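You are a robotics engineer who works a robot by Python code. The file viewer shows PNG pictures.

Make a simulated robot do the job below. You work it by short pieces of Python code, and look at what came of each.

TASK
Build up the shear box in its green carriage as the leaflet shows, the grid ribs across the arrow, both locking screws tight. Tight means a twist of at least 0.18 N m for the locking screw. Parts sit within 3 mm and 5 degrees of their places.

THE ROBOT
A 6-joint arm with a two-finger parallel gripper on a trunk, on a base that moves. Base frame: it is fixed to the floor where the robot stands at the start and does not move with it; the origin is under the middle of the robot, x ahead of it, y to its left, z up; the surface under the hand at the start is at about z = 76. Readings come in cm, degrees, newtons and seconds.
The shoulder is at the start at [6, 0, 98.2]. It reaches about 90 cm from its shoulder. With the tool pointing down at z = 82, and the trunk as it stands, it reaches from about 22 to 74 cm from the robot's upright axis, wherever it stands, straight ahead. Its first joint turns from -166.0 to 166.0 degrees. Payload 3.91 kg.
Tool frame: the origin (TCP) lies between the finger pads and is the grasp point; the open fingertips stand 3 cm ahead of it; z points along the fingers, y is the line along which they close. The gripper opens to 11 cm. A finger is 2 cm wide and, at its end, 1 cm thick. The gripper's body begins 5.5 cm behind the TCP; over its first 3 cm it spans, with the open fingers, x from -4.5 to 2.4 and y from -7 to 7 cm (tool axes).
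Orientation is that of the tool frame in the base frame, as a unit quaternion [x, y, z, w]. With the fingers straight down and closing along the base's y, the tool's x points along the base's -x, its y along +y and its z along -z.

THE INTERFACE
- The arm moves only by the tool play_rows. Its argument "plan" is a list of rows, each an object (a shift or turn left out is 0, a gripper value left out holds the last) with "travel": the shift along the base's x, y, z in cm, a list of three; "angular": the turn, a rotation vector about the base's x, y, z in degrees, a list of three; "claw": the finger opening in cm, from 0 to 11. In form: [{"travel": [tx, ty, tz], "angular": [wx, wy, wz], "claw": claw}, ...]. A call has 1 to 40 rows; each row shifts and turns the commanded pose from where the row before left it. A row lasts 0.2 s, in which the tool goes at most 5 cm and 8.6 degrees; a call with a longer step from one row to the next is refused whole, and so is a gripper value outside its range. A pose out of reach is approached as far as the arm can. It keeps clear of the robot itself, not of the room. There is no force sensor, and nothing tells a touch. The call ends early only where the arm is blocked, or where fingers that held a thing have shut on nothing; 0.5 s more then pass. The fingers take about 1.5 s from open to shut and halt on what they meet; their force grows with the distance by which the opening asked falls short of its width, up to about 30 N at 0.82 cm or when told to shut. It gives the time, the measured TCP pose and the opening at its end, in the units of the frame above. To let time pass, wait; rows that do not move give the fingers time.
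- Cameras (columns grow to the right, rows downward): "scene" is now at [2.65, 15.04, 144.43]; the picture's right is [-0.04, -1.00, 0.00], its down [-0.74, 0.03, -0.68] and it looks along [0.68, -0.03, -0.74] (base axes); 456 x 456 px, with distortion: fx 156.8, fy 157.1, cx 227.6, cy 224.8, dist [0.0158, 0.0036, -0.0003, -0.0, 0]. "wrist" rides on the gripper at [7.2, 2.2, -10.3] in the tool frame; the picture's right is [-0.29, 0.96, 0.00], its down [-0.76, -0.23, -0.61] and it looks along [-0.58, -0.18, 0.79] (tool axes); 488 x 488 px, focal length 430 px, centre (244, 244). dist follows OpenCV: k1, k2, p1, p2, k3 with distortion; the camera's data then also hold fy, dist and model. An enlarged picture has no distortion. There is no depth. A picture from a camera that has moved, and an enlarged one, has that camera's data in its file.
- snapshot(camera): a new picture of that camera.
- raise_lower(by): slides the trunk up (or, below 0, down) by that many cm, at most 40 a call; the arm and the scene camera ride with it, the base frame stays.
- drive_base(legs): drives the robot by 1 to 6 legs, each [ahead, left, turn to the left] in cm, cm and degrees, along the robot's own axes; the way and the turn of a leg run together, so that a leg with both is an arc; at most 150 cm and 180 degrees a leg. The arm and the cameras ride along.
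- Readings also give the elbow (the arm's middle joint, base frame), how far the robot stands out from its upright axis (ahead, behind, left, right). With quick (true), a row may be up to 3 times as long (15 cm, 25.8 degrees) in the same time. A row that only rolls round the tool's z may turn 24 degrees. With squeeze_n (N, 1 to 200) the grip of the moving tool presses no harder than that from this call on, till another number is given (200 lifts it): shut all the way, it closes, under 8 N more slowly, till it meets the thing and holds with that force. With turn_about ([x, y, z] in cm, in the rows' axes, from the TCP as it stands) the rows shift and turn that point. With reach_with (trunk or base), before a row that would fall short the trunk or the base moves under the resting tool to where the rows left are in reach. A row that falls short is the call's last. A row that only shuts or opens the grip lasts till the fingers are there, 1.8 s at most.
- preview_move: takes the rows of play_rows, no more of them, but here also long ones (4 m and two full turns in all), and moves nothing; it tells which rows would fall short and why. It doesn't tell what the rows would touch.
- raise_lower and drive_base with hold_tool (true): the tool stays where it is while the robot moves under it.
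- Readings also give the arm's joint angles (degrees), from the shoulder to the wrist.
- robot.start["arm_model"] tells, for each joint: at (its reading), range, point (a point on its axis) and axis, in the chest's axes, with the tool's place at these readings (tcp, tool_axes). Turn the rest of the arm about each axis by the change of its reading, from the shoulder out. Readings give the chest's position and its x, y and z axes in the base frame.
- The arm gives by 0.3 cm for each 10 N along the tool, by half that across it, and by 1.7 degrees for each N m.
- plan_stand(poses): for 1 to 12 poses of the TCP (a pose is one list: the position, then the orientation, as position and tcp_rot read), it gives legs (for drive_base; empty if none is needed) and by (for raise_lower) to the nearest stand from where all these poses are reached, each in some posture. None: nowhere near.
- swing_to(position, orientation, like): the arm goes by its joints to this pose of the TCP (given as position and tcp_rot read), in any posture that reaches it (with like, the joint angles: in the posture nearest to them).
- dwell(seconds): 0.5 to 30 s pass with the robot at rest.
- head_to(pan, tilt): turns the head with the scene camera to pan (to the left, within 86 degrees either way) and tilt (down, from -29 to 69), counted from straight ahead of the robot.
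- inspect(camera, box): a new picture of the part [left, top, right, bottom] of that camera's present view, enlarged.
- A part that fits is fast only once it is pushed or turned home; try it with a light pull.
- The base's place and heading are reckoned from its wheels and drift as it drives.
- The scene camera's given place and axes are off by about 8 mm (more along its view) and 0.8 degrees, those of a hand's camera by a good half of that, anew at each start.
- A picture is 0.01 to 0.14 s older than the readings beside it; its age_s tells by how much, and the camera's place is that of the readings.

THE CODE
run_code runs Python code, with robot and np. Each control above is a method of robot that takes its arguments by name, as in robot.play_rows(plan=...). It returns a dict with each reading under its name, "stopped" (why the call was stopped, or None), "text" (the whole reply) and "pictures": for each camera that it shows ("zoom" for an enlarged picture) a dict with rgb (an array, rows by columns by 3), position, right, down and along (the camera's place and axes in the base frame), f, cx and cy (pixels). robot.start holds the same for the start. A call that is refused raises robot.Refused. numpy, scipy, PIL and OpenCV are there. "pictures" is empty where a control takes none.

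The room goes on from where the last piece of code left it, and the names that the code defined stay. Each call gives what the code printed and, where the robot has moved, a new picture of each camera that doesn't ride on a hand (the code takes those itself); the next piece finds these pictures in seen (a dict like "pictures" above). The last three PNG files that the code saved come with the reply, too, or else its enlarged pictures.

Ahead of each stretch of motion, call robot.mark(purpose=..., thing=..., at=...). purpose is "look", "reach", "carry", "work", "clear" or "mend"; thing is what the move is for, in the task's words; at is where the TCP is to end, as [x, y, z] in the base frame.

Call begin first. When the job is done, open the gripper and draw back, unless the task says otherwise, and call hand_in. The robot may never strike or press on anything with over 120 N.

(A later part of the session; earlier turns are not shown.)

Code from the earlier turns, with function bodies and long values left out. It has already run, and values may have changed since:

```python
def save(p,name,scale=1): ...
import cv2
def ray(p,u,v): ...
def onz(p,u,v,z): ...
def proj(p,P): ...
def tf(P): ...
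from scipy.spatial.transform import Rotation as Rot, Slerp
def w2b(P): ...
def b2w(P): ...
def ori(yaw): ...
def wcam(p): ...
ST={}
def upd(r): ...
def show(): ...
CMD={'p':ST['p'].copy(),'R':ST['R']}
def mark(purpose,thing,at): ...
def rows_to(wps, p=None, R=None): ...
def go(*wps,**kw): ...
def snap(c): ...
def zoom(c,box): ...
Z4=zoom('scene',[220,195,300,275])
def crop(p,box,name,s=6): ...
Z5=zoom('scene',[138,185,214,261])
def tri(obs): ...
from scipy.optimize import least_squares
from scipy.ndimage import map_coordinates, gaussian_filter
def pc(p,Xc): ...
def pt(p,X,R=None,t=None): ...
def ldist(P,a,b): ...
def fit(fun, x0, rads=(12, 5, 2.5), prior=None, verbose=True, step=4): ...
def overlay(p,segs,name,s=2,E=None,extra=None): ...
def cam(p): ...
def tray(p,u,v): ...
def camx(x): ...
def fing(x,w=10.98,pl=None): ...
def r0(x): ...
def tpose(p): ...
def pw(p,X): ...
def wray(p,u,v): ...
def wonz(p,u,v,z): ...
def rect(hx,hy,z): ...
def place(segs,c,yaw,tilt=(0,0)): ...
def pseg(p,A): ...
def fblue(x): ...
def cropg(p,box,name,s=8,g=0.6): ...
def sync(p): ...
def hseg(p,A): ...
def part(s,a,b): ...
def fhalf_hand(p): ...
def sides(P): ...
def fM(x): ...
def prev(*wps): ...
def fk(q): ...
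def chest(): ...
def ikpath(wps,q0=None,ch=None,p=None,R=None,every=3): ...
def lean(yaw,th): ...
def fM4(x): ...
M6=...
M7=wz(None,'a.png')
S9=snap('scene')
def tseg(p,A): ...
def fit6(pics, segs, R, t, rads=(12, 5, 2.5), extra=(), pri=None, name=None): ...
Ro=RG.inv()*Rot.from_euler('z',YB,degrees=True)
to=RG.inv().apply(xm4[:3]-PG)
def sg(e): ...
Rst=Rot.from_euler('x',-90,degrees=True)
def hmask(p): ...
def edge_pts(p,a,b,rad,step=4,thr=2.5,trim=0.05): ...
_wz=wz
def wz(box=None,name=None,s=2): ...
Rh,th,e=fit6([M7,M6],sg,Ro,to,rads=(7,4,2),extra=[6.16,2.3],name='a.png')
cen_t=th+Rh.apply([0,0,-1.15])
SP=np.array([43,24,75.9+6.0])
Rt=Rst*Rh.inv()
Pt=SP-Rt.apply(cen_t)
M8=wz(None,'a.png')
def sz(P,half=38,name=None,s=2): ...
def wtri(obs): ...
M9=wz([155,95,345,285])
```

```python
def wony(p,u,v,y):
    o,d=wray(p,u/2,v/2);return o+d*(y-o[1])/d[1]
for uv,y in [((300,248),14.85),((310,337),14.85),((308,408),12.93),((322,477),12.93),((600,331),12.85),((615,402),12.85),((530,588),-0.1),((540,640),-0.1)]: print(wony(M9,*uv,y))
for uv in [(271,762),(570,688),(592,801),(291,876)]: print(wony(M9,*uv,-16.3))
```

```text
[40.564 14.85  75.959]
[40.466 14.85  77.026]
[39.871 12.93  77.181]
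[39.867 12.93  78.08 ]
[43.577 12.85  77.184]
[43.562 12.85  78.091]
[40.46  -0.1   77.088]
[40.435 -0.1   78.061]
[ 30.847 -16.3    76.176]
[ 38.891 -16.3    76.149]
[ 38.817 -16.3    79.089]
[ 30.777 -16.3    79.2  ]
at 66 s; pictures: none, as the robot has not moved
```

```python
PV=np.array([43.05,24.05,81.9])
def at_tip(tip,R): return dict(p=np.array(tip)-3*R.apply([0,0,1]),R=R)
arc=[at_tip(PV+[0,.25*(1-s),.0],lean(-90,-45+123*s)) for s in np.linspace(0,1,17)[1:]]
t=robot.preview_move(plan=rows_to(arc)[0])['text'];print(t)
mark('mend','blue lower half',arc[-1]['p'])
go(dict(claw=11),*arc)
M10=wz(None,'a.png')
Z=sz(PV+[0,-8,0],name='b.png')
```

```text
every row is in reach
t 71.3 p [43.1  21.11 82.51] yaw,ry,rx [-90.11  -0.5   77.8 ] w 10.99 stopped None J [11.5, 58.5, 0.0, 104.0, 76.3, 81.6, 17.4]
at 71 s; pictures: scene, a.png, b.png
```

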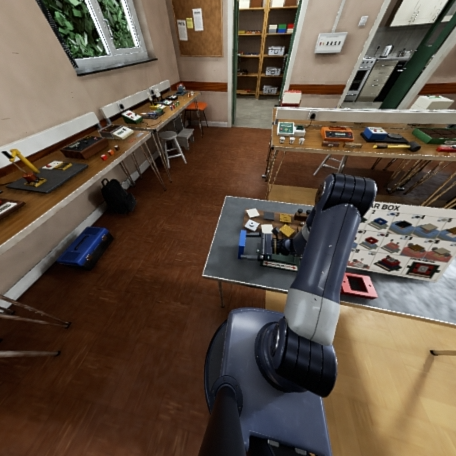

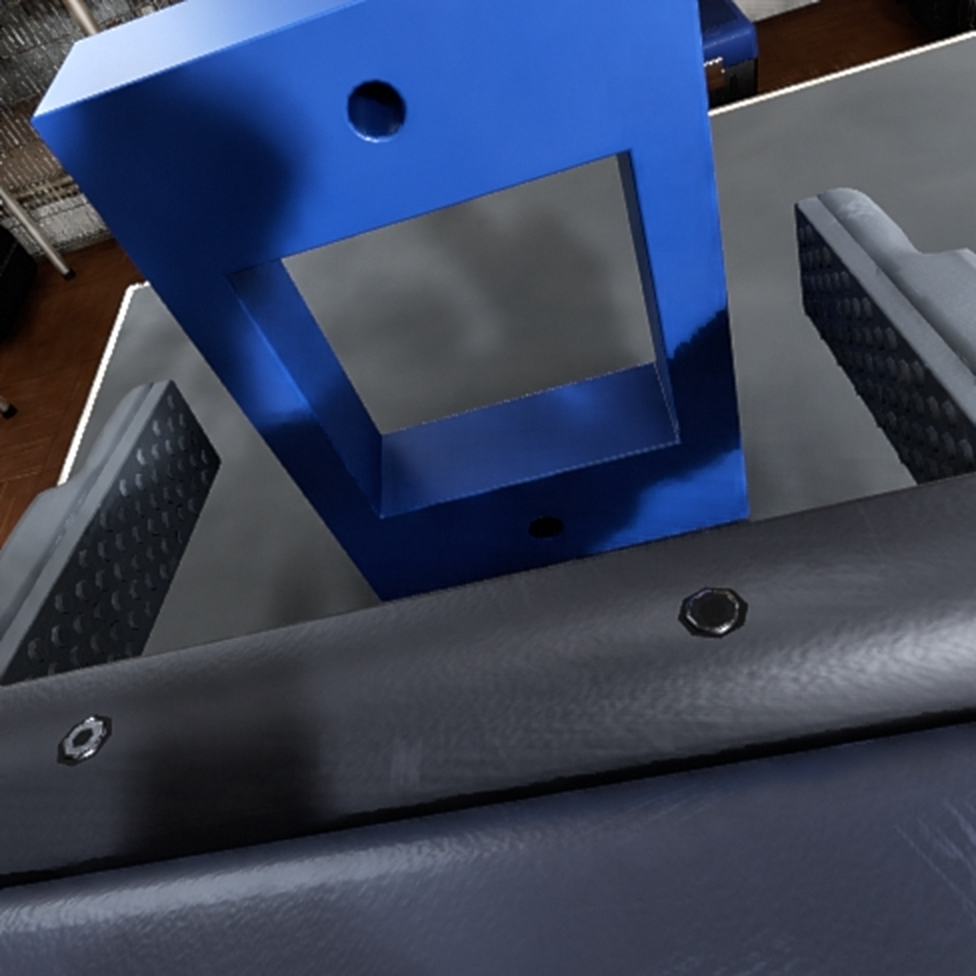

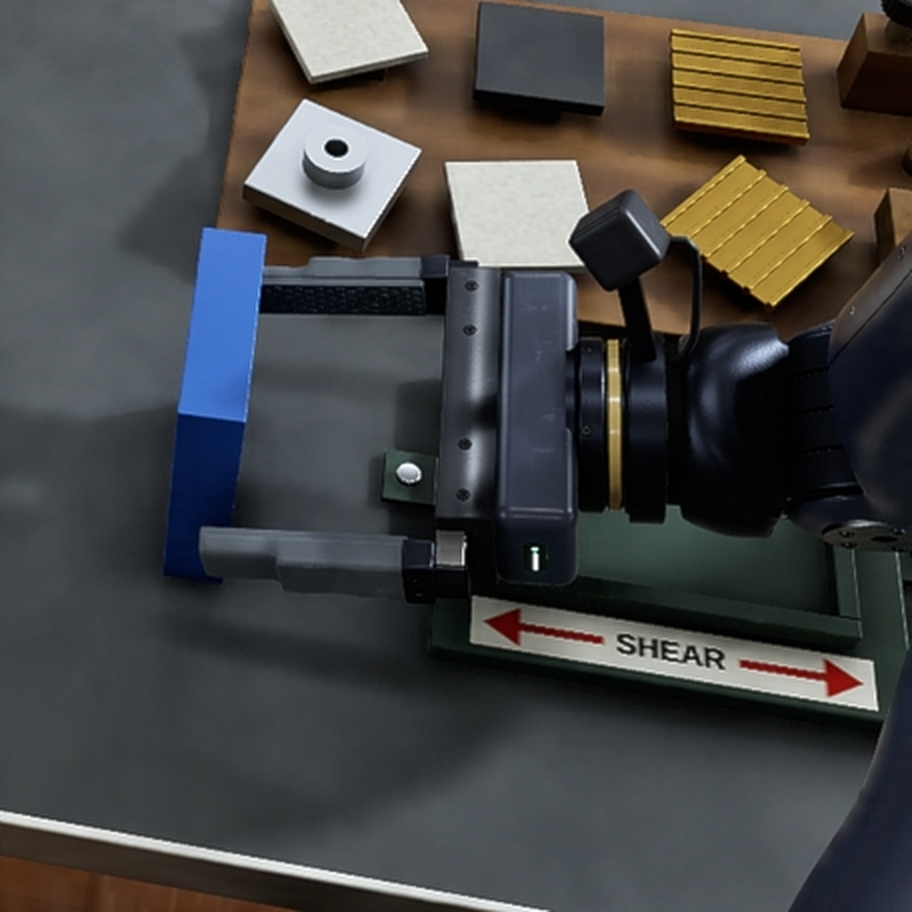

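```python
Rt_,pt_=tpose(M10)
Ro=Rt_.inv()*Rot.from_euler('x',90,degrees=True);to=Rt_.inv().apply(np.array([43.05,22.9,82])-pt_)
o=rect(4.2,6,0);i=rect(3.08,3.08,0);ib=rect(3.08,3.08,-2.3);ob=rect(4.2,6,-2.3)
SG=[o[1],o[2],o[3]]+i+[part(ib[0],0,1),part(ib[1],0,.65),part(ib[3],.35,1),ob[2]]
Rh,th,e=fit6([M10],SG,Ro,to,rads=(8,4,2),name='a.png');print(th,to,(Rh*Ro.inv()).as_rotvec(degrees=True))
print('world',Rt_.apply(th)+pt_,'tip in object',Rh.inv().apply(np.array([[0,0,3],[1,0,3],[-1,0,3]])-th))
```

```text
segs [(61, -0.2), (37, -0.1), (68, -0.1), (35, 1.0), (34, 0.7), (48, 0.1), (33, -0.2), (33, -0.0), (19, -0.2), (19, -0.2), (9, 0.7)]
[-0.149  0.005  2.42 ] [-0.135 -0.052  1.909] [ 0.56  -0.026 -0.036]
world [43.111 23.397 81.878] tip in object [[ 0.005  0.023 -0.598]
 [ 0.007  1.001 -0.809]
 [ 0.002 -0.955 -0.388]]
at 71 s; pictures: a.png
```

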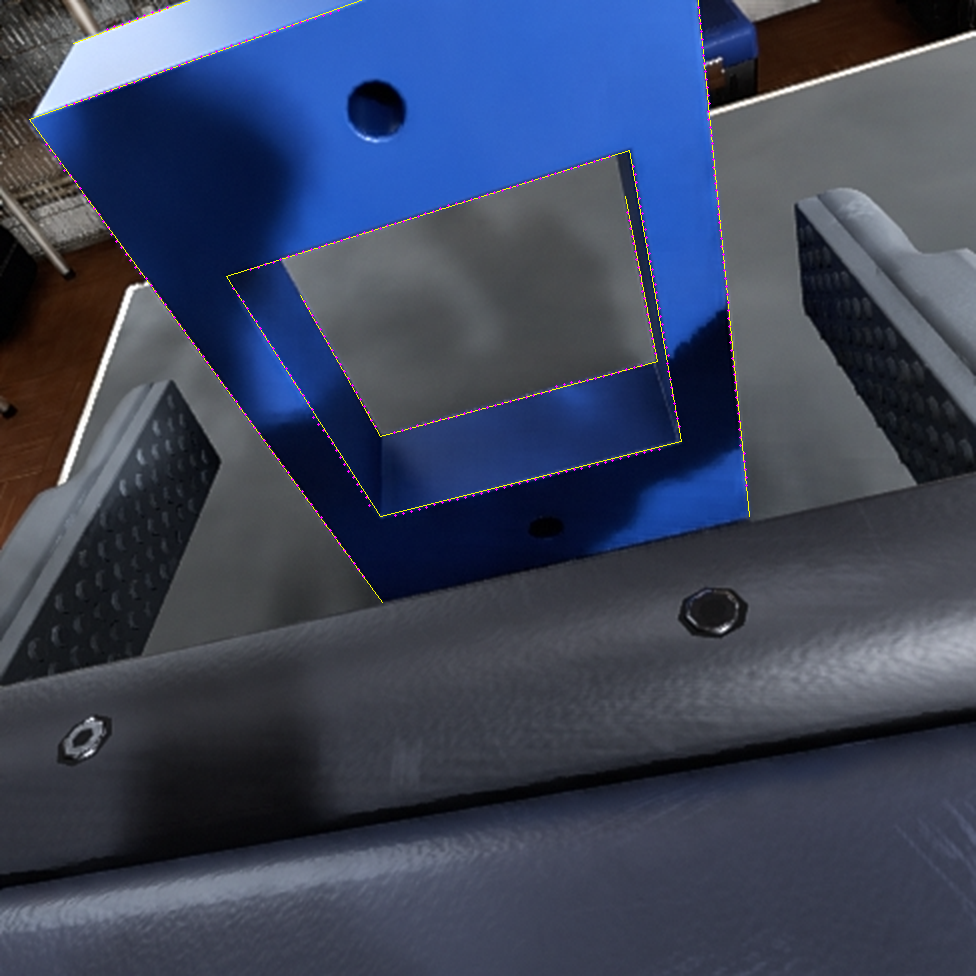

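```python
sync(M10)
mark('mend','blue lower half',CMD['p']+[0,.55,-.08])
r=go(dict(p=CMD['p']+[0,.55,-.08],claw=9.4),dict(claw=0))
M11=wz(None,'a.png');sync(M11)
Rh,th,e=fit6([M11],SG,Rh,th-Rt_.inv().apply([0,.55,-.08]),rads=(8,4,2),name='a.png')
print('tip in object',Rh.inv().apply(np.array([[0,0,3],[1,0,3],[-1,0,3]])-th))
def obj_to(c,yaw,Rh,th):
    R=Rot.from_euler('z',yaw,degrees=True)*Rh.inv();return dict(p=np.array(c)-R.apply(th),R=R)
CC=np.array([44.9,6.0]);CY=-1.0
if 8.2<r['width']<8.6:
    w1=obj_to([*CC,77.1+2.3+5],CY,Rh,th);print(w1['p'],w1['R'].apply([0,0,1]))
    mark('carry','blue lower half',w1['p']-[0,0,5])
    go(dict(p=CMD['p']+[0,0,2.5],v=1),dict(p=[43.8,16,88],R=lean(-90,35),w=7),dict(w1,w=7))
    M12=wz(None,'b.png');Z=sz([*CC,80],name='c.png')
```

```text
t 73.0 p [43.02 21.73 82.4 ] yaw,ry,rx [-89.71   0.08  78.27] w 8.38 stopped None J [10.6, 58.9, 0.0, 103.8, 76.8, 81.7, 16.9]
segs [(41, -0.0), (43, -0.1), (50, -0.1), (36, 0.9), (34, 0.6), (50, 0.0), (33, 0.1), (34, -0.0), (20, -0.3), (19, -0.2), (12, 0.5)]
tip in object [[ 0.034 -0.1   -1.21 ]
 [ 0.028  0.878 -1.42 ]
 [ 0.04  -1.077 -1.   ]]
[44.927  6.531 86.123] [ 0.002 -0.21  -0.978]
t 77.6 p [44.98  6.61 86.14] yaw,ry,rx [-90.88  -0.14 -12.38] w 8.38 stopped None J [-3.7, 29.9, 0.0, 103.0, -16.2, 49.0, 106.1]
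at 78 s; pictures: scene, a.png, b.png, c.png
```

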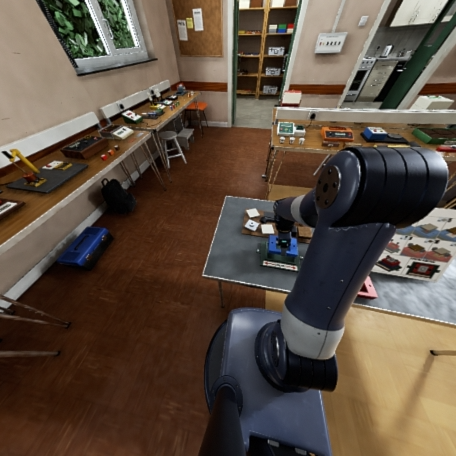

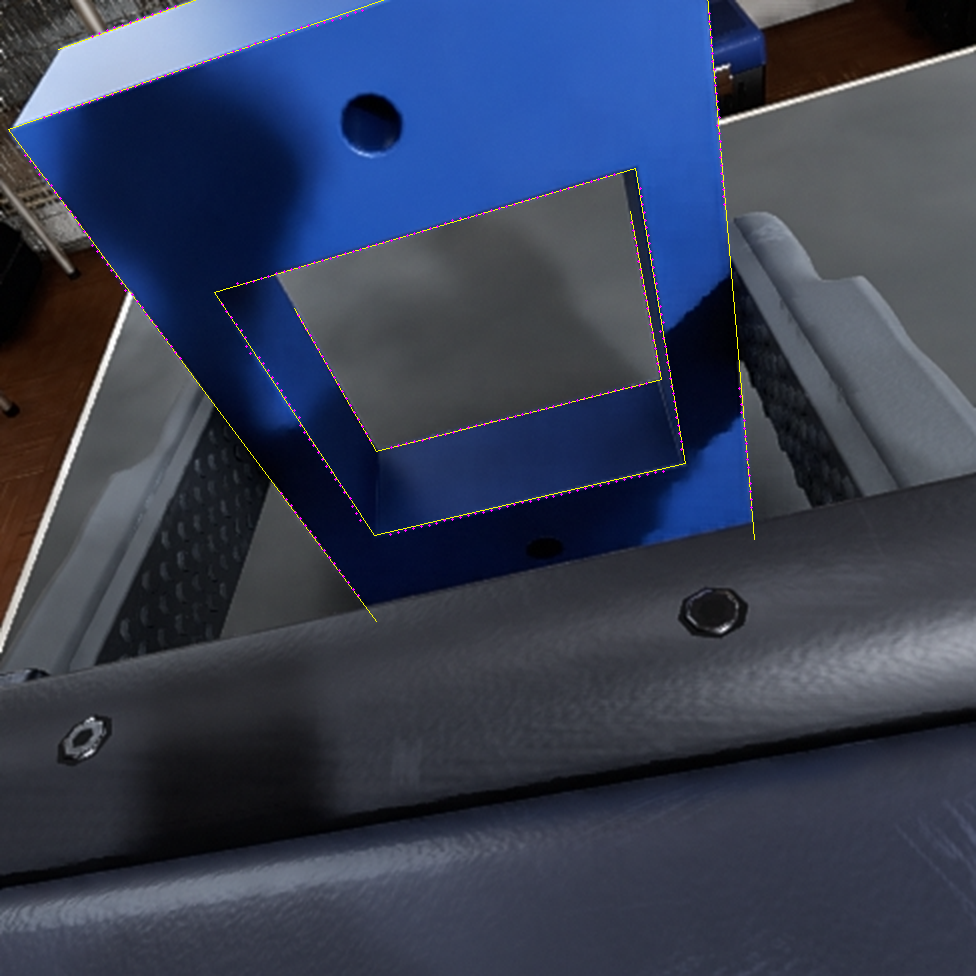

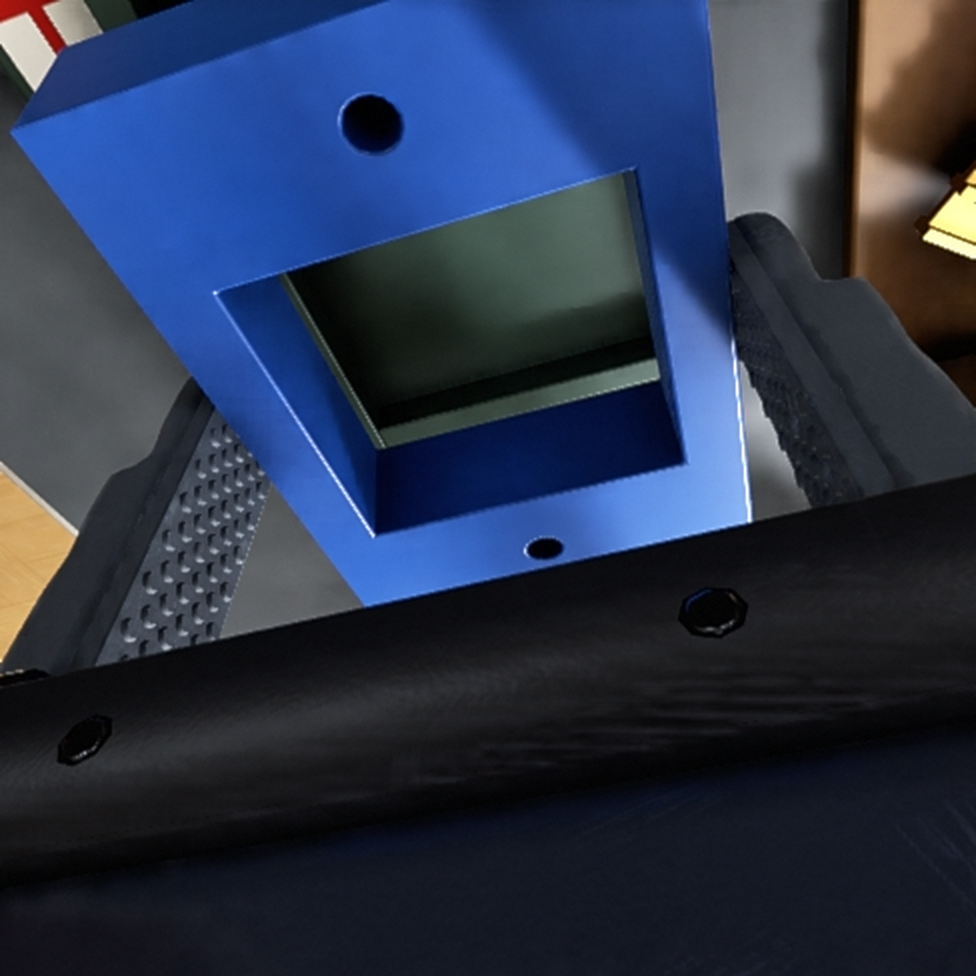

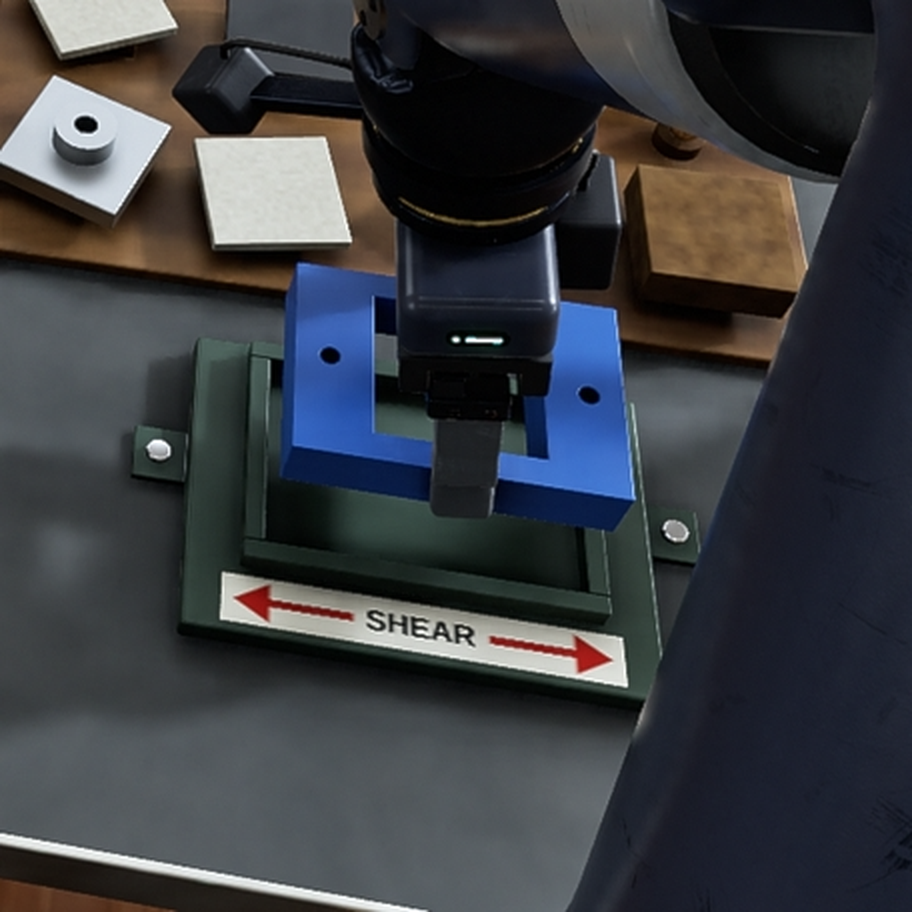

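```python
def sseg(p,A):
    U=proj(p,A.reshape(-1,3)).reshape(-1,2,2);return [(p,u[0],u[1]) for u in U]
def rect2(x0,x1,y0,y1,z):
    c=np.array([[x0,y0,z],[x1,y0,z],[x1,y1,z],[x0,y1,z]],float);return [(c[i],c[(i+1)%4]) for i in range(4)]
def carr(e):
    return rect(e[0]/2,e[1]/2,0)+rect(e[0]/2+e[2],e[1]/2+e[2],0)+rect2(e[3],e[4],-e[5],e[5],-0.93)
for nm,p,pts in [('a',Z4,[(349,527),(630,568),(633,742),(334,696)]),('b',Z5,[(288,528),(545,563),(476,726),(202,686)])]:
    P=np.array([onz(p,u/2,v/2,78.05) for u,v in pts]);print(P.mean(0),sides(P).T)
    f=lambda x:sseg(p,place(carr(x[3:]),[x[0],x[1],78.05],x[2]))
    x=fit(f,[*P.mean(0)[:2],-1,8.65,12.25,.8,-7.4,-5.4,7.5],rads=(3,2,1.5),step=2);print(x)
M13=wz([130,75,350,295]);cropg(M13,(0,0,488,488),'a.png',2,0.55)
M14=wz([0,0,100,100]);cropg(M14,(0,0,488,488),'b.png',2,0.55)
overlay(p,f(x),'c.png',E=fit.E)
```

```text
[44.339  6.876 78.05 ] [[ 12.208   8.454  12.106   8.493]
 [-90.116 179.747  90.064   0.44 ]]
segs [(40, -0.1), (64, 0.0), (39, -0.1), (57, 0.1), (48, 0.2), (72, -0.0), (46, 0.0), (78, -0.1), (11, -0.4), (85, -0.0), (11, 0.4), (87, 0.0)]
[44.324  6.842  0.207  8.579 12.171  0.775 -7.433 -5.383  7.53 ]
[43.495  6.465 78.05 ] [[  12.003    8.545   12.019    8.549]
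 [ -89.64  -179.079   90.376    0.814]]
segs [(40, -0.1), (59, 0.0), (41, -0.2), (63, 0.2), (48, 0.2), (66, -0.0), (48, 0.1), (72, -0.2), (11, -0.3), (78, -0.0), (11, 0.4), (79, -0.0)]
[43.497  6.47   0.196  8.543 12.084  0.785 -7.41  -5.364  7.483]
at 78 s; pictures: a.png, b.png, c.png
```

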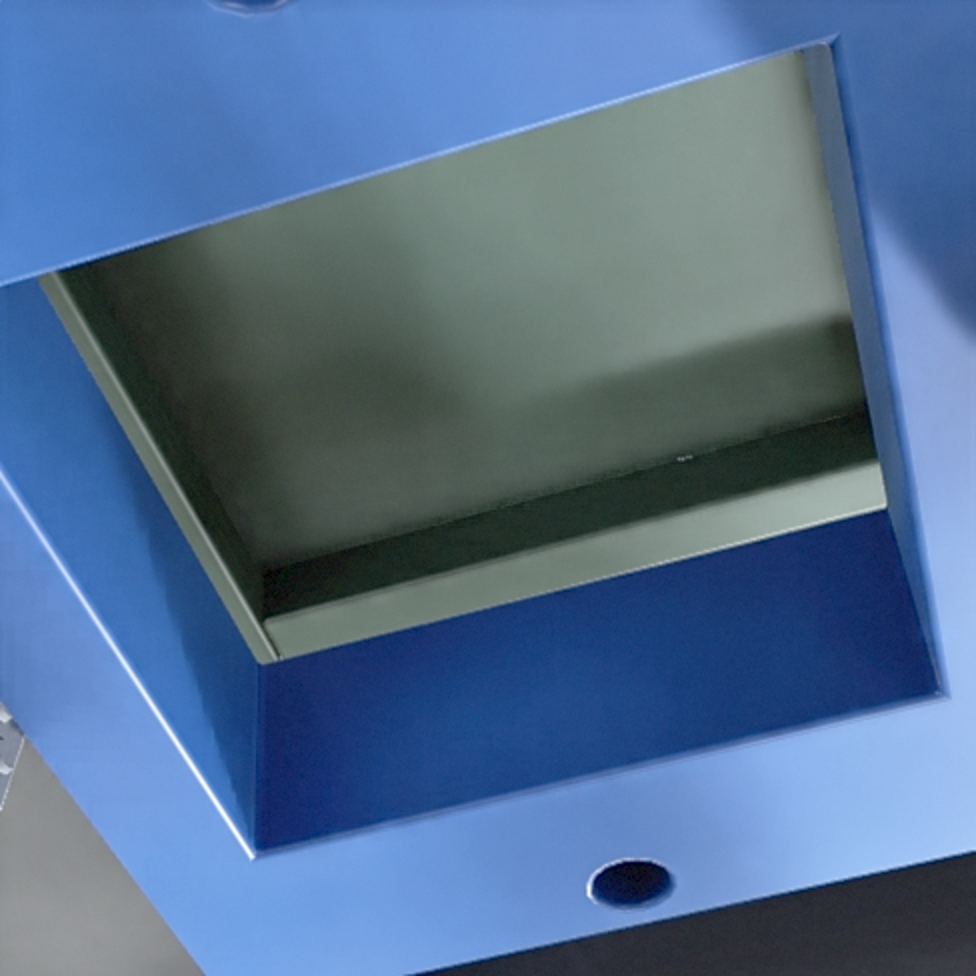

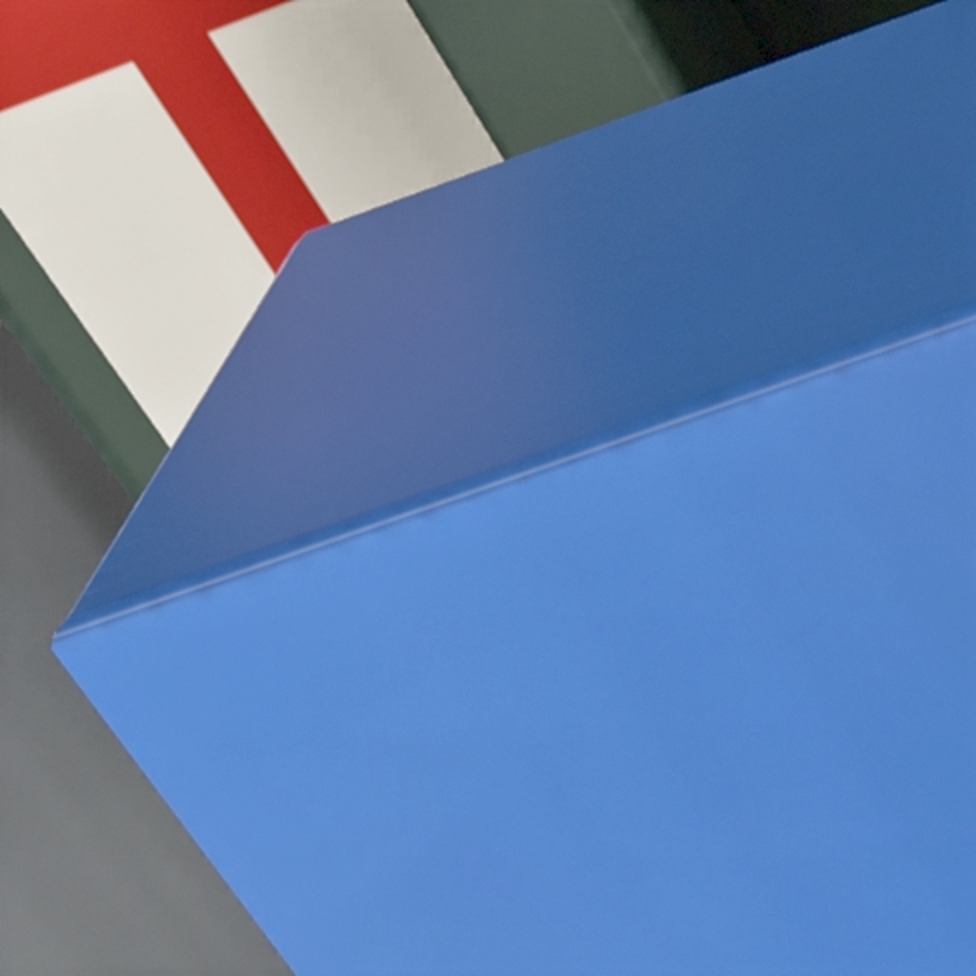

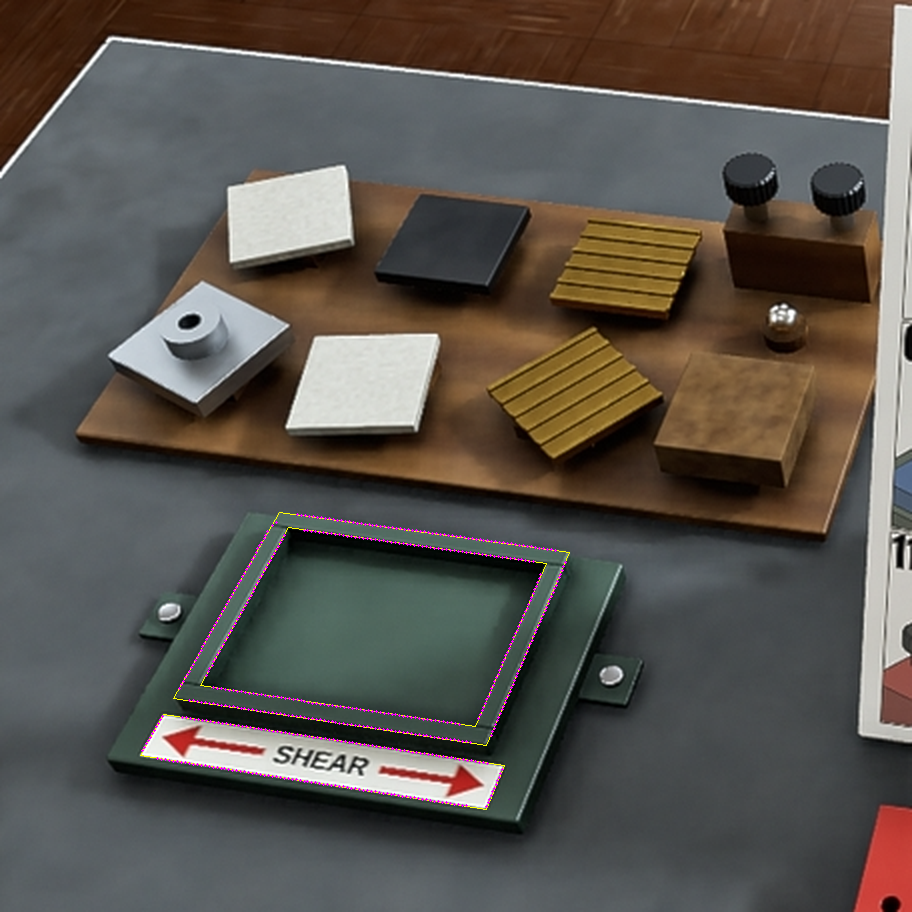

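```python
f=lambda x:sseg(Z4,place([([-7.1,s*x[0],-.93],[-6.65,s*x[0],-.93]) for s in(1,-1)]+[([-6.15,s*x[0],-.93],[-5.7,s*x[0],-.93]) for s in(1,-1)],[44.324,6.842,78.05],0.207))
barb=fit(f,[5.6],rads=(3,2),step=.5)[0];print('barb',barb)
def carr_w():
    i=rect(4.28,6.08,0);l=rect2(-7.42,-5.38,-7.5,7.5,-.93)
    return [part(i[0],0,.85),part(i[3],.5,1)],[part(l[1],.8,.9),part(l[3],.14,.25),([-7.1,barb,-.93],[-6.65,barb,-.93]),([-6.15,barb,-.93],[-5.8,barb,-.93])]
print(wonz(M13,265/2,620/2,78.05),wonz(M13,877/2,461/2,78.05),wonz(M13,56/2,272/2,78.05),wonz(M14,133/2,62/2,77.12),wonz(M14,208/2,32/2,77.12))
c0=wonz(M13,265/2,620/2,78.05)+[4.28,6.08,0]
f=lambda x:pseg(M13,place(carr_w()[0],x[:3],x[3]))+pseg(M14,place(carr_w()[1],x[:3],x[3]))
def rr(x):
    A=place([([-4.28,-6.08,0],[-6.6,barb,-.93]),([-6.2,barb,-.93],[0,0,0])],x[:3],x[3]).reshape(-1,3)
    return np.concatenate([pw(M13,A[0])-[132.5,310],pw(M14,A[1])-[66.5,31],pw(M14,A[2])-[104,16]])
x=least_squares(rr,[*c0,0]).x;print(x)
xc=fit(f,x,rads=(5,3,2),step=2);print('carriage',xc)
overlay(M13,f(xc),'a.png',E=fit.E)
Rh,th,e=fit6([M12,M13],SG,Rh,th,rads=(4,2))
Rt_,pt_=tpose(M12);cb=Rt_.apply(th)+pt_;eb=(Rt_*Rh).as_euler('zyx',degrees=True);print('blue',cb,eb)
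# head camera
Zc=sz([*CC,80],half=30)
def carr_s():
    i=rect(4.28,6.08,0);o=rect(5.07,6.87,0)
    return [part(i[0],0,.25),part(i[2],0,1),i[3],o[2],o[3],part(o[0],0,.3)]+rect2(-7.42,-5.38,-7.5,7.5,-.93)
P=onz(Z,266/2,538/2,78.05)+[4.28,-6.08,0]
fs=lambda x:sseg(Zc,place(carr_s(),[x[0],x[1],78.05],x[2]))
xs=fit(fs,[*P[:2],0],rads=(4,2,1.5),step=2);print('scene carriage',xs);E1=fit.E
def blue_s():
    o=rect(4.2,6,0);i=rect(3.08,3.08,0)
    return [o[0],o[2],part(o[1],0,.15),part(o[1],.72,1),part(o[3],0,.38),part(o[3],.65,1),i[2]]
dz=cb[2]-xc[2]
P=onz(Z,293/2,445/2,78.05+dz)+[4.2,-6,0]
fb=lambda x:sseg(Zc,place(blue_s(),[x[0],x[1],78.05+dz],x[2]))
xsb=fit(fb,[*P[:2],-1],rads=(4,2,1.5),step=2);print('scene blue',xsb)
print('needed wrist',xc[:2]-cb[:2],xc[3]-eb[0],'scene',xs-xsb,'dz',dz)
overlay(Zc,fs(xs)+fb(xsb),'b.png',E=E1+fit.E)
```

```text
segs [(10, -0.3), (10, -0.1), (9, -0.2), (10, -0.3)]
barb 5.71829446441934
[40.472 -0.223 78.05 ] [48.157 -0.365 78.05 ] [40.456  5.259 78.05 ] [38.294 11.504 77.12 ] [38.629 11.503 77.12 ]
[44.742  5.703 77.9   -0.437]
segs [(133, 0.0), (97, 0.0), (1, -0.7), (71, -0.0), (25, 0.1), (13, -0.2)]
carriage [44.68   5.636 77.869 -0.994]
segs [(43, 0.2), (43, -0.0), (49, 0.5), (36, 0.5), (34, 1.2), (50, -0.4), (33, -0.6), (33, 0.3), (20, -0.1), (19, -0.2), (12, 0.9), 0, 0, (34, 1.1), (80, -0.5), (65, 0.0), (102, 0.0), (52, 0.0), (74, 0.1), (43, -0.3), (42, -0.9), 0]
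blue [44.949  5.965 84.384] [-1.211 -0.06   0.005]
segs [(15, -0.0), (51, -0.1), (88, 0.1), (62, -0.1), (107, -0.3), (21, -0.1), (15, 0.1), (116, 0.0), (14, 0.9), (118, 0.1)]
scene carriage [45.366  7.076  0.103]
segs [(54, 0.0), (53, 0.2), (14, 0.4), (26, 0.1), (38, 0.1), (36, -0.0), (39, -0.2)]
scene blue [45.549  7.384 -0.259]
needed wrist [-0.269 -0.329] 0.21658870491355053 scene [-0.183 -0.308  0.362] dz 6.515973091752301
at 78 s; pictures: a.png, b.png
```

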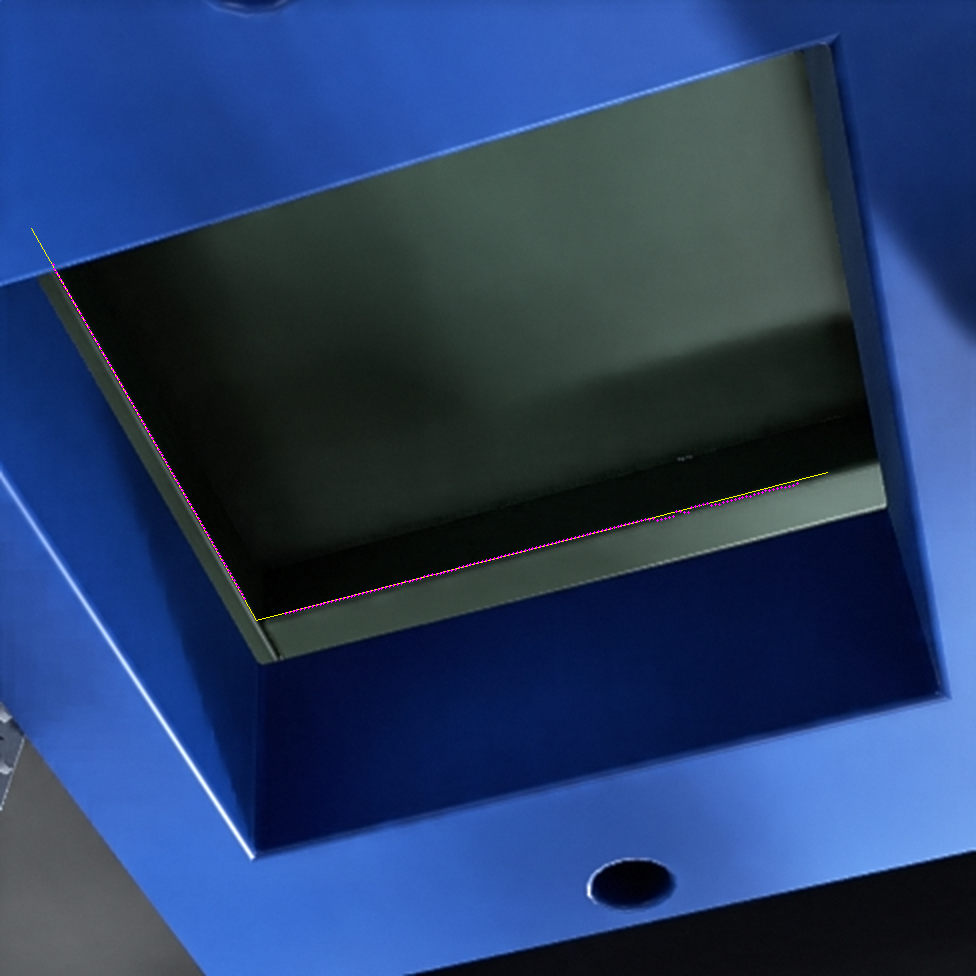

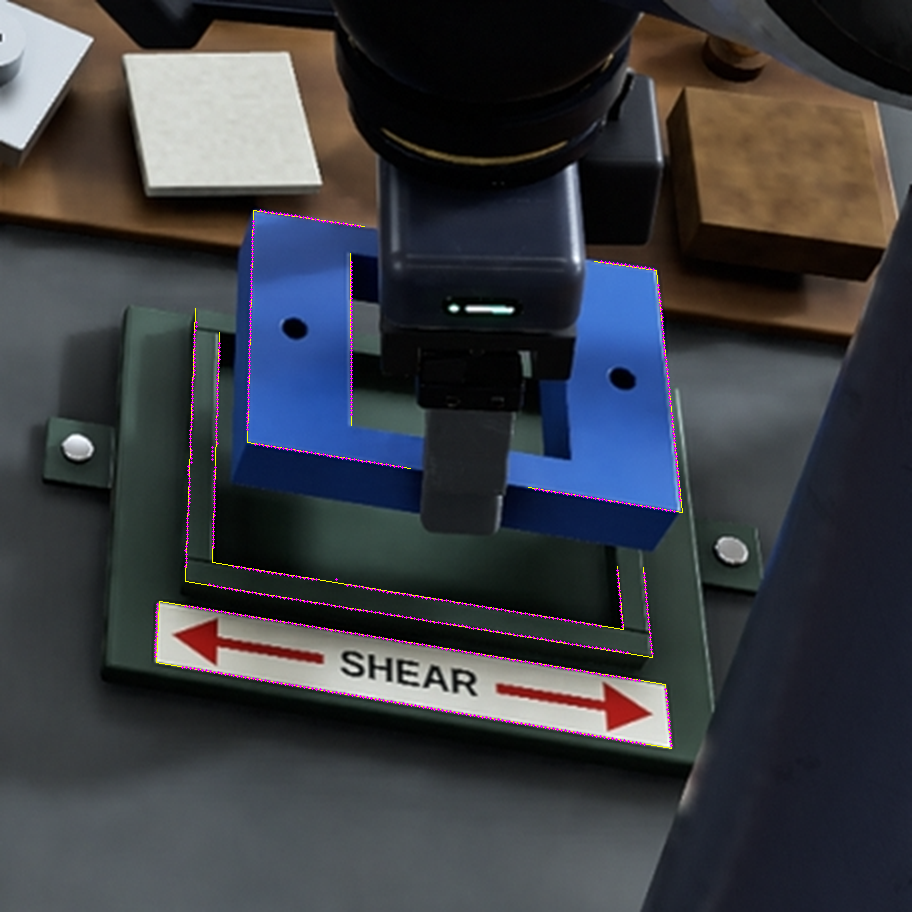

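```python
def rel(d=(0,0,0),dyaw=0,**k): return dict(p=CMD['p']+np.array(d,float),R=Rot.from_euler('z',dyaw,degrees=True)*CMD['R'],**k)
sync(M12)
mark('carry','blue lower half',CMD['p']+[-.22,-.32,-5.1])
go(rel([-.22,-.32,-3.9],.35,v=1.3))
M15=wz(None,'a.png');print(tpose(M15)[1]-tpose(M12)[1])
Zc=sz([*CC,80],half=30)
dz2=dz-3.9
fb=lambda x:sseg(Zc,place(blue_s(),[x[0],x[1],78.05+dz2],x[2]))
xsb=fit(fb,xs,rads=(4,2,1.5),step=2);print('scene need',xs-xsb)
overlay(Zc,fb(xsb),'b.png',E=fit.E,extra=fs(xs)[6:])
```

```text
t 78.9 p [44.69  6.13 82.15] yaw,ry,rx [-90.37  -0.2  -12.12] w 8.38 stopped None J [-3.2, 34.9, 0.0, 104.7, -18.2, 42.4, 107.8]
[-0.373 -0.43  -4.006]
segs [(55, -0.1), (52, 0.2), (11, 0.0), (25, -0.1), (36, 0.0), (34, -0.1), (39, -0.5)]
scene need [ 0.06   0.065 -0.161]
at 79 s; pictures: scene, a.png, b.png
```

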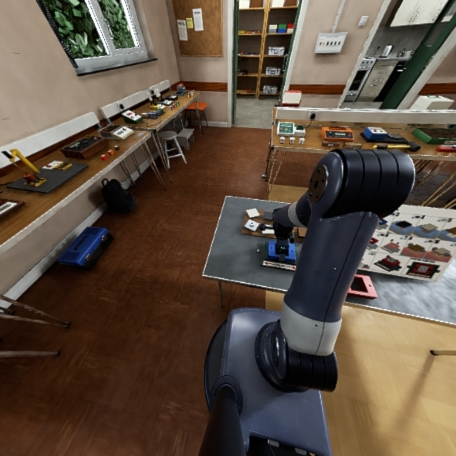

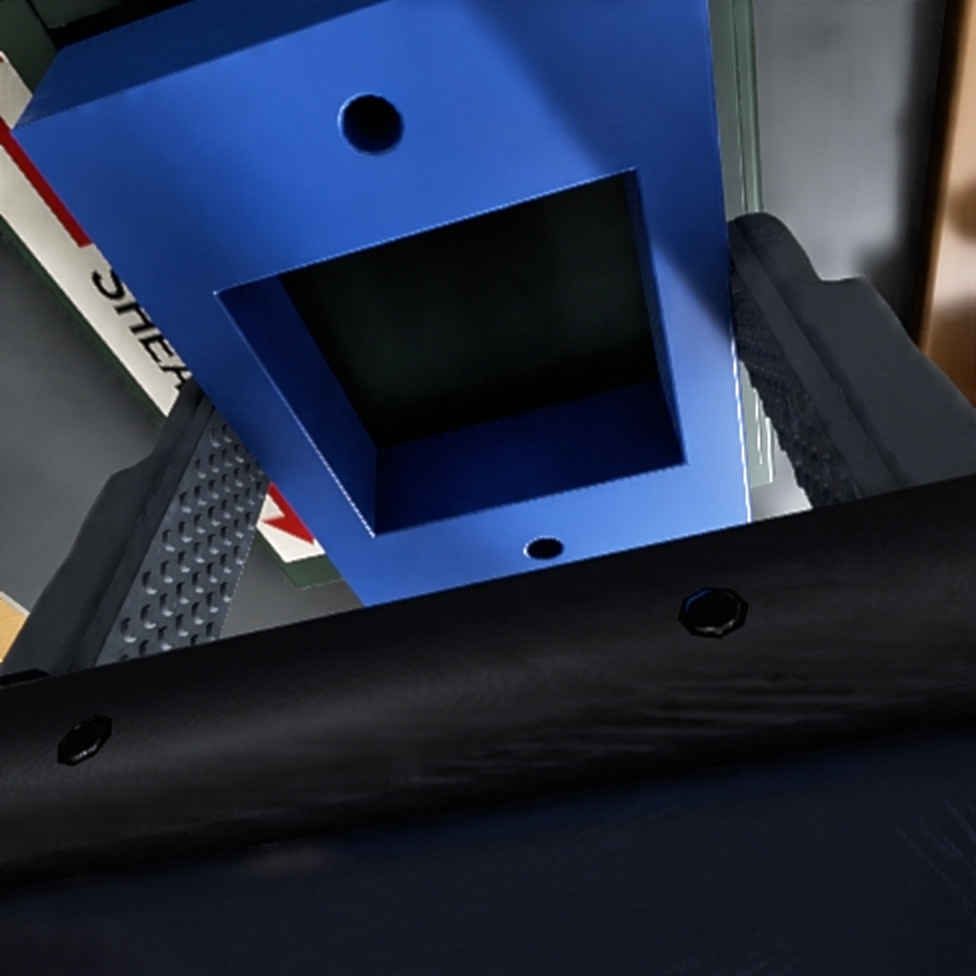

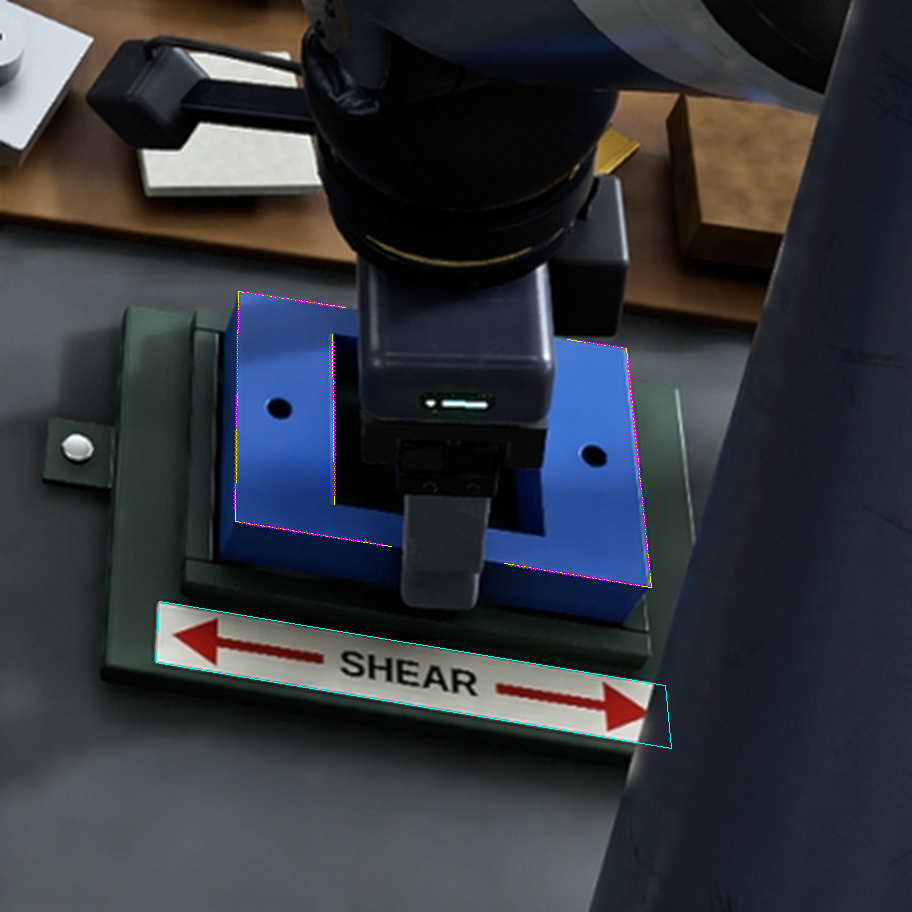

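```python
go(rel([.04,.07,-.1],-.1),rel([.04,.07,-1.05],-.1,v=.25))
M16=wz(None,'a.png');print(tpose(M16)[1]-tpose(M12)[1])
Rh2,th2,e=fit6([M16],SG,Rh,th,rads=(4,2));print(th2-th,(Rh2*Rh.inv()).as_rotvec(degrees=True))
Zc=sz([*CC,80],half=30)
dz2=dz-4.95
xsb=fit(fb,xs,rads=(4,2,1.5),step=2);print('scene need',xs-xsb)
cropg(Zc,(0,0,456,456),'b.png',2,.7)
```

```text
t 80.0 p [44.89  6.23 81.38] yaw,ry,rx [-90.49   0.07 -12.11] w 8.38 stopped None J [-3.2, 36.2, 0.0, 104.6, -18.3, 41.5, 108.2]
[-0.16  -0.336 -4.867]
segs [(42, -0.6), (43, 0.2), (49, 0.1), (36, 0.3), (34, 0.4), (50, -0.2), (33, -0.3), (33, -0.3), (20, -0.6), (19, -0.5), (12, -0.3)]
[ 0.004  0.02  -0.025] [0.013 0.106 0.105]
segs [(54, 0.1), (52, 0.5), (7, 0.3), (25, 0.1), (36, 0.1), (34, 0.0), (38, -0.4)]
scene need [-0.133  0.086 -0.001]
at 80 s; pictures: scene, a.png, b.png
```

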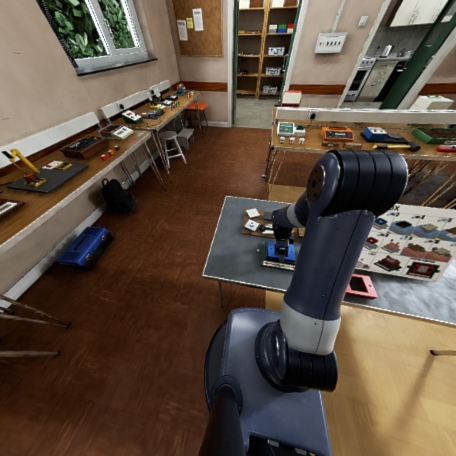

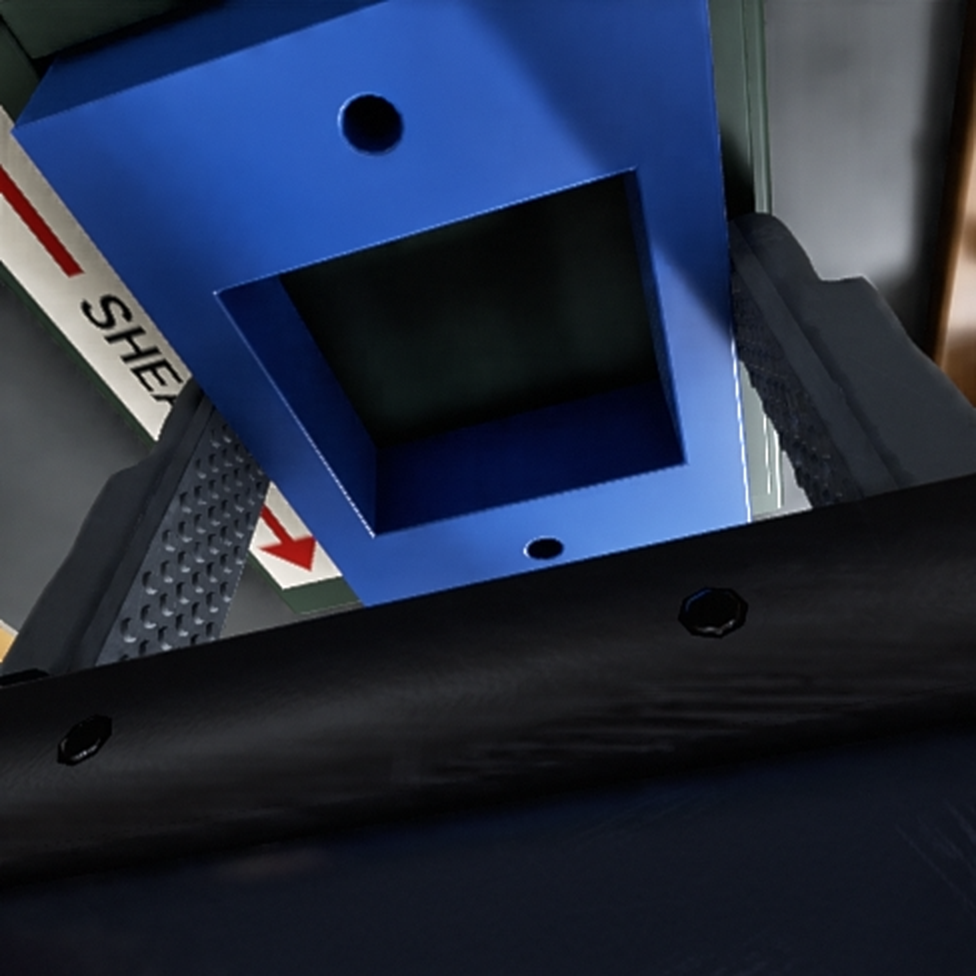

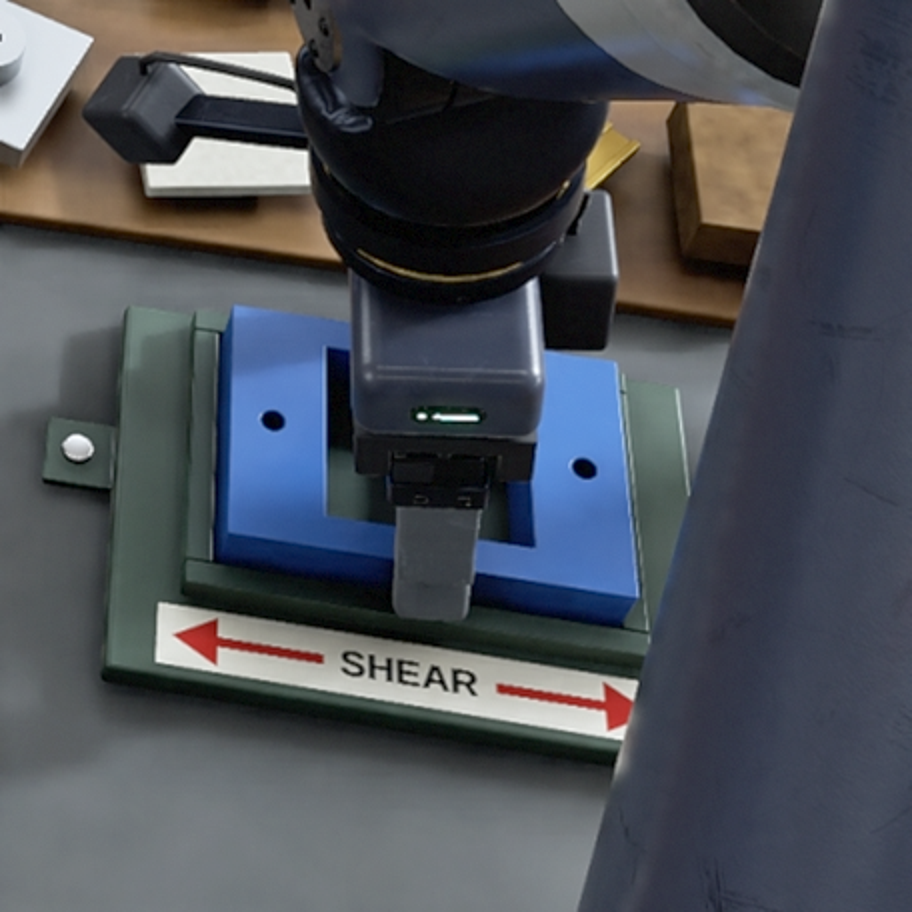

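```python
sync(M16)
mark('clear','blue lower half',[45.5,9,89])
p0=CMD['p'].copy()
go(dict(claw=9.8),dict(p=p0+[0,.3,2.5],v=1.5),dict(p=[45.5,9,89],yaw=-91,claw=7.6,v=3))
V1=wz(None,'a.png');sync(V1)
def half_segs(h=2.3,cav=3.08):
    return rect(4.2,6,0)+rect(cav,cav,0)
def fitw(pics,segs,c,yaw,rads=(10,4,2),name=None,fixz=None,tilt=False,step=4,extra=()):
    def f(x):
        S=segs(x[6:]) if callable(segs) else segs
        return sum([pseg(p,place(S,x[:3],x[3],x[4:6])) for p in pics],[])
    def pri(x): return np.concatenate([x[4:6]/(5 if tilt else 0.001),[] if fixz is None else [(x[2]-fixz)/0.001]])
    x=fit(f,[*c,yaw,0,0,*extra],rads,prior=pri,step=step)
    if name: overlay(pics[0],f(x),name,E=fit.E)
    return x
xB=fitw([V1],half_segs()+rect2(-7.42,-5.38,-7.5,7.5,-2.28),[44.75,5.7,79.25],-1,name='a.png',tilt=True);print(xB)
Zt=sz([58,8,78],name='b.png')
PARTS={'stoneB':[(136,163),(241,141),(283,217),(172,244)],'black':[(333,172),(449,183),(444,268),(323,256)],'gridB':[(512,196),(632,203),(635,294),(511,284)],'cap':[(163,265),(269,309),(212,395),(100,345)],'stoneF':[(291,322),(414,319),(433,419),(303,420)],'gridF':[(571,314),(669,385),(588,452),(488,380)],'soil':[(704,342),(833,354),(844,461),(708,444)]}
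for k,pts in PARTS.items():
    P=np.array([onz(Z4,u/2,v/2,79) for u,v in pts]);s=sides(P);print(k,P.mean(0),s[:,0].mean(),((s[:,1]+45)%90-45))
```

```text
t 82.1 p [45.55  9.16 88.76] yaw,ry,rx [-91.07  -0.25  -0.26] w 7.56 stopped None J [-1.1, 26.6, 0.0, 100.6, -0.3, 52.5, 93.0]
segs [(32, 0.2), (51, -0.1), (44, 0.1), (48, 0.1), (25, -0.4), (25, 0.1), (29, -0.4), (24, -0.6), (7, -0.5), (57, 0.0), (9, 2.0), (39, 0.0)]
[44.711  5.755 79.243 -0.898 -0.077  0.151]
stoneB [67.339 21.792 79.   ] 5.873438804129187 [26.539 28.14  28.232 26.372]
black [66.907 12.65  79.   ] 5.951194853122519 [2.242 0.232 2.222 0.202]
gridB [66.818  3.47  79.   ] 6.081322536028461 [5.262 0.207 3.713 0.842]
cap [58.033 21.625 79.   ] 5.958432388559045 [-19.739 -19.493 -20.282 -21.347]
stoneF [56.92  13.245 79.   ] 5.953416018642361 [11.83  11.494 10.546 11.1  ]
gridF [57.918  3.161 79.   ] 5.879536495868316 [-39.01  -39.099 -36.827 -38.368]
soil [58.424 -5.622 79.   ] 6.104976689491108 [ 2.878 -0.716  0.825 -0.871]
at 82 s; pictures: scene, a.png, b.png
```

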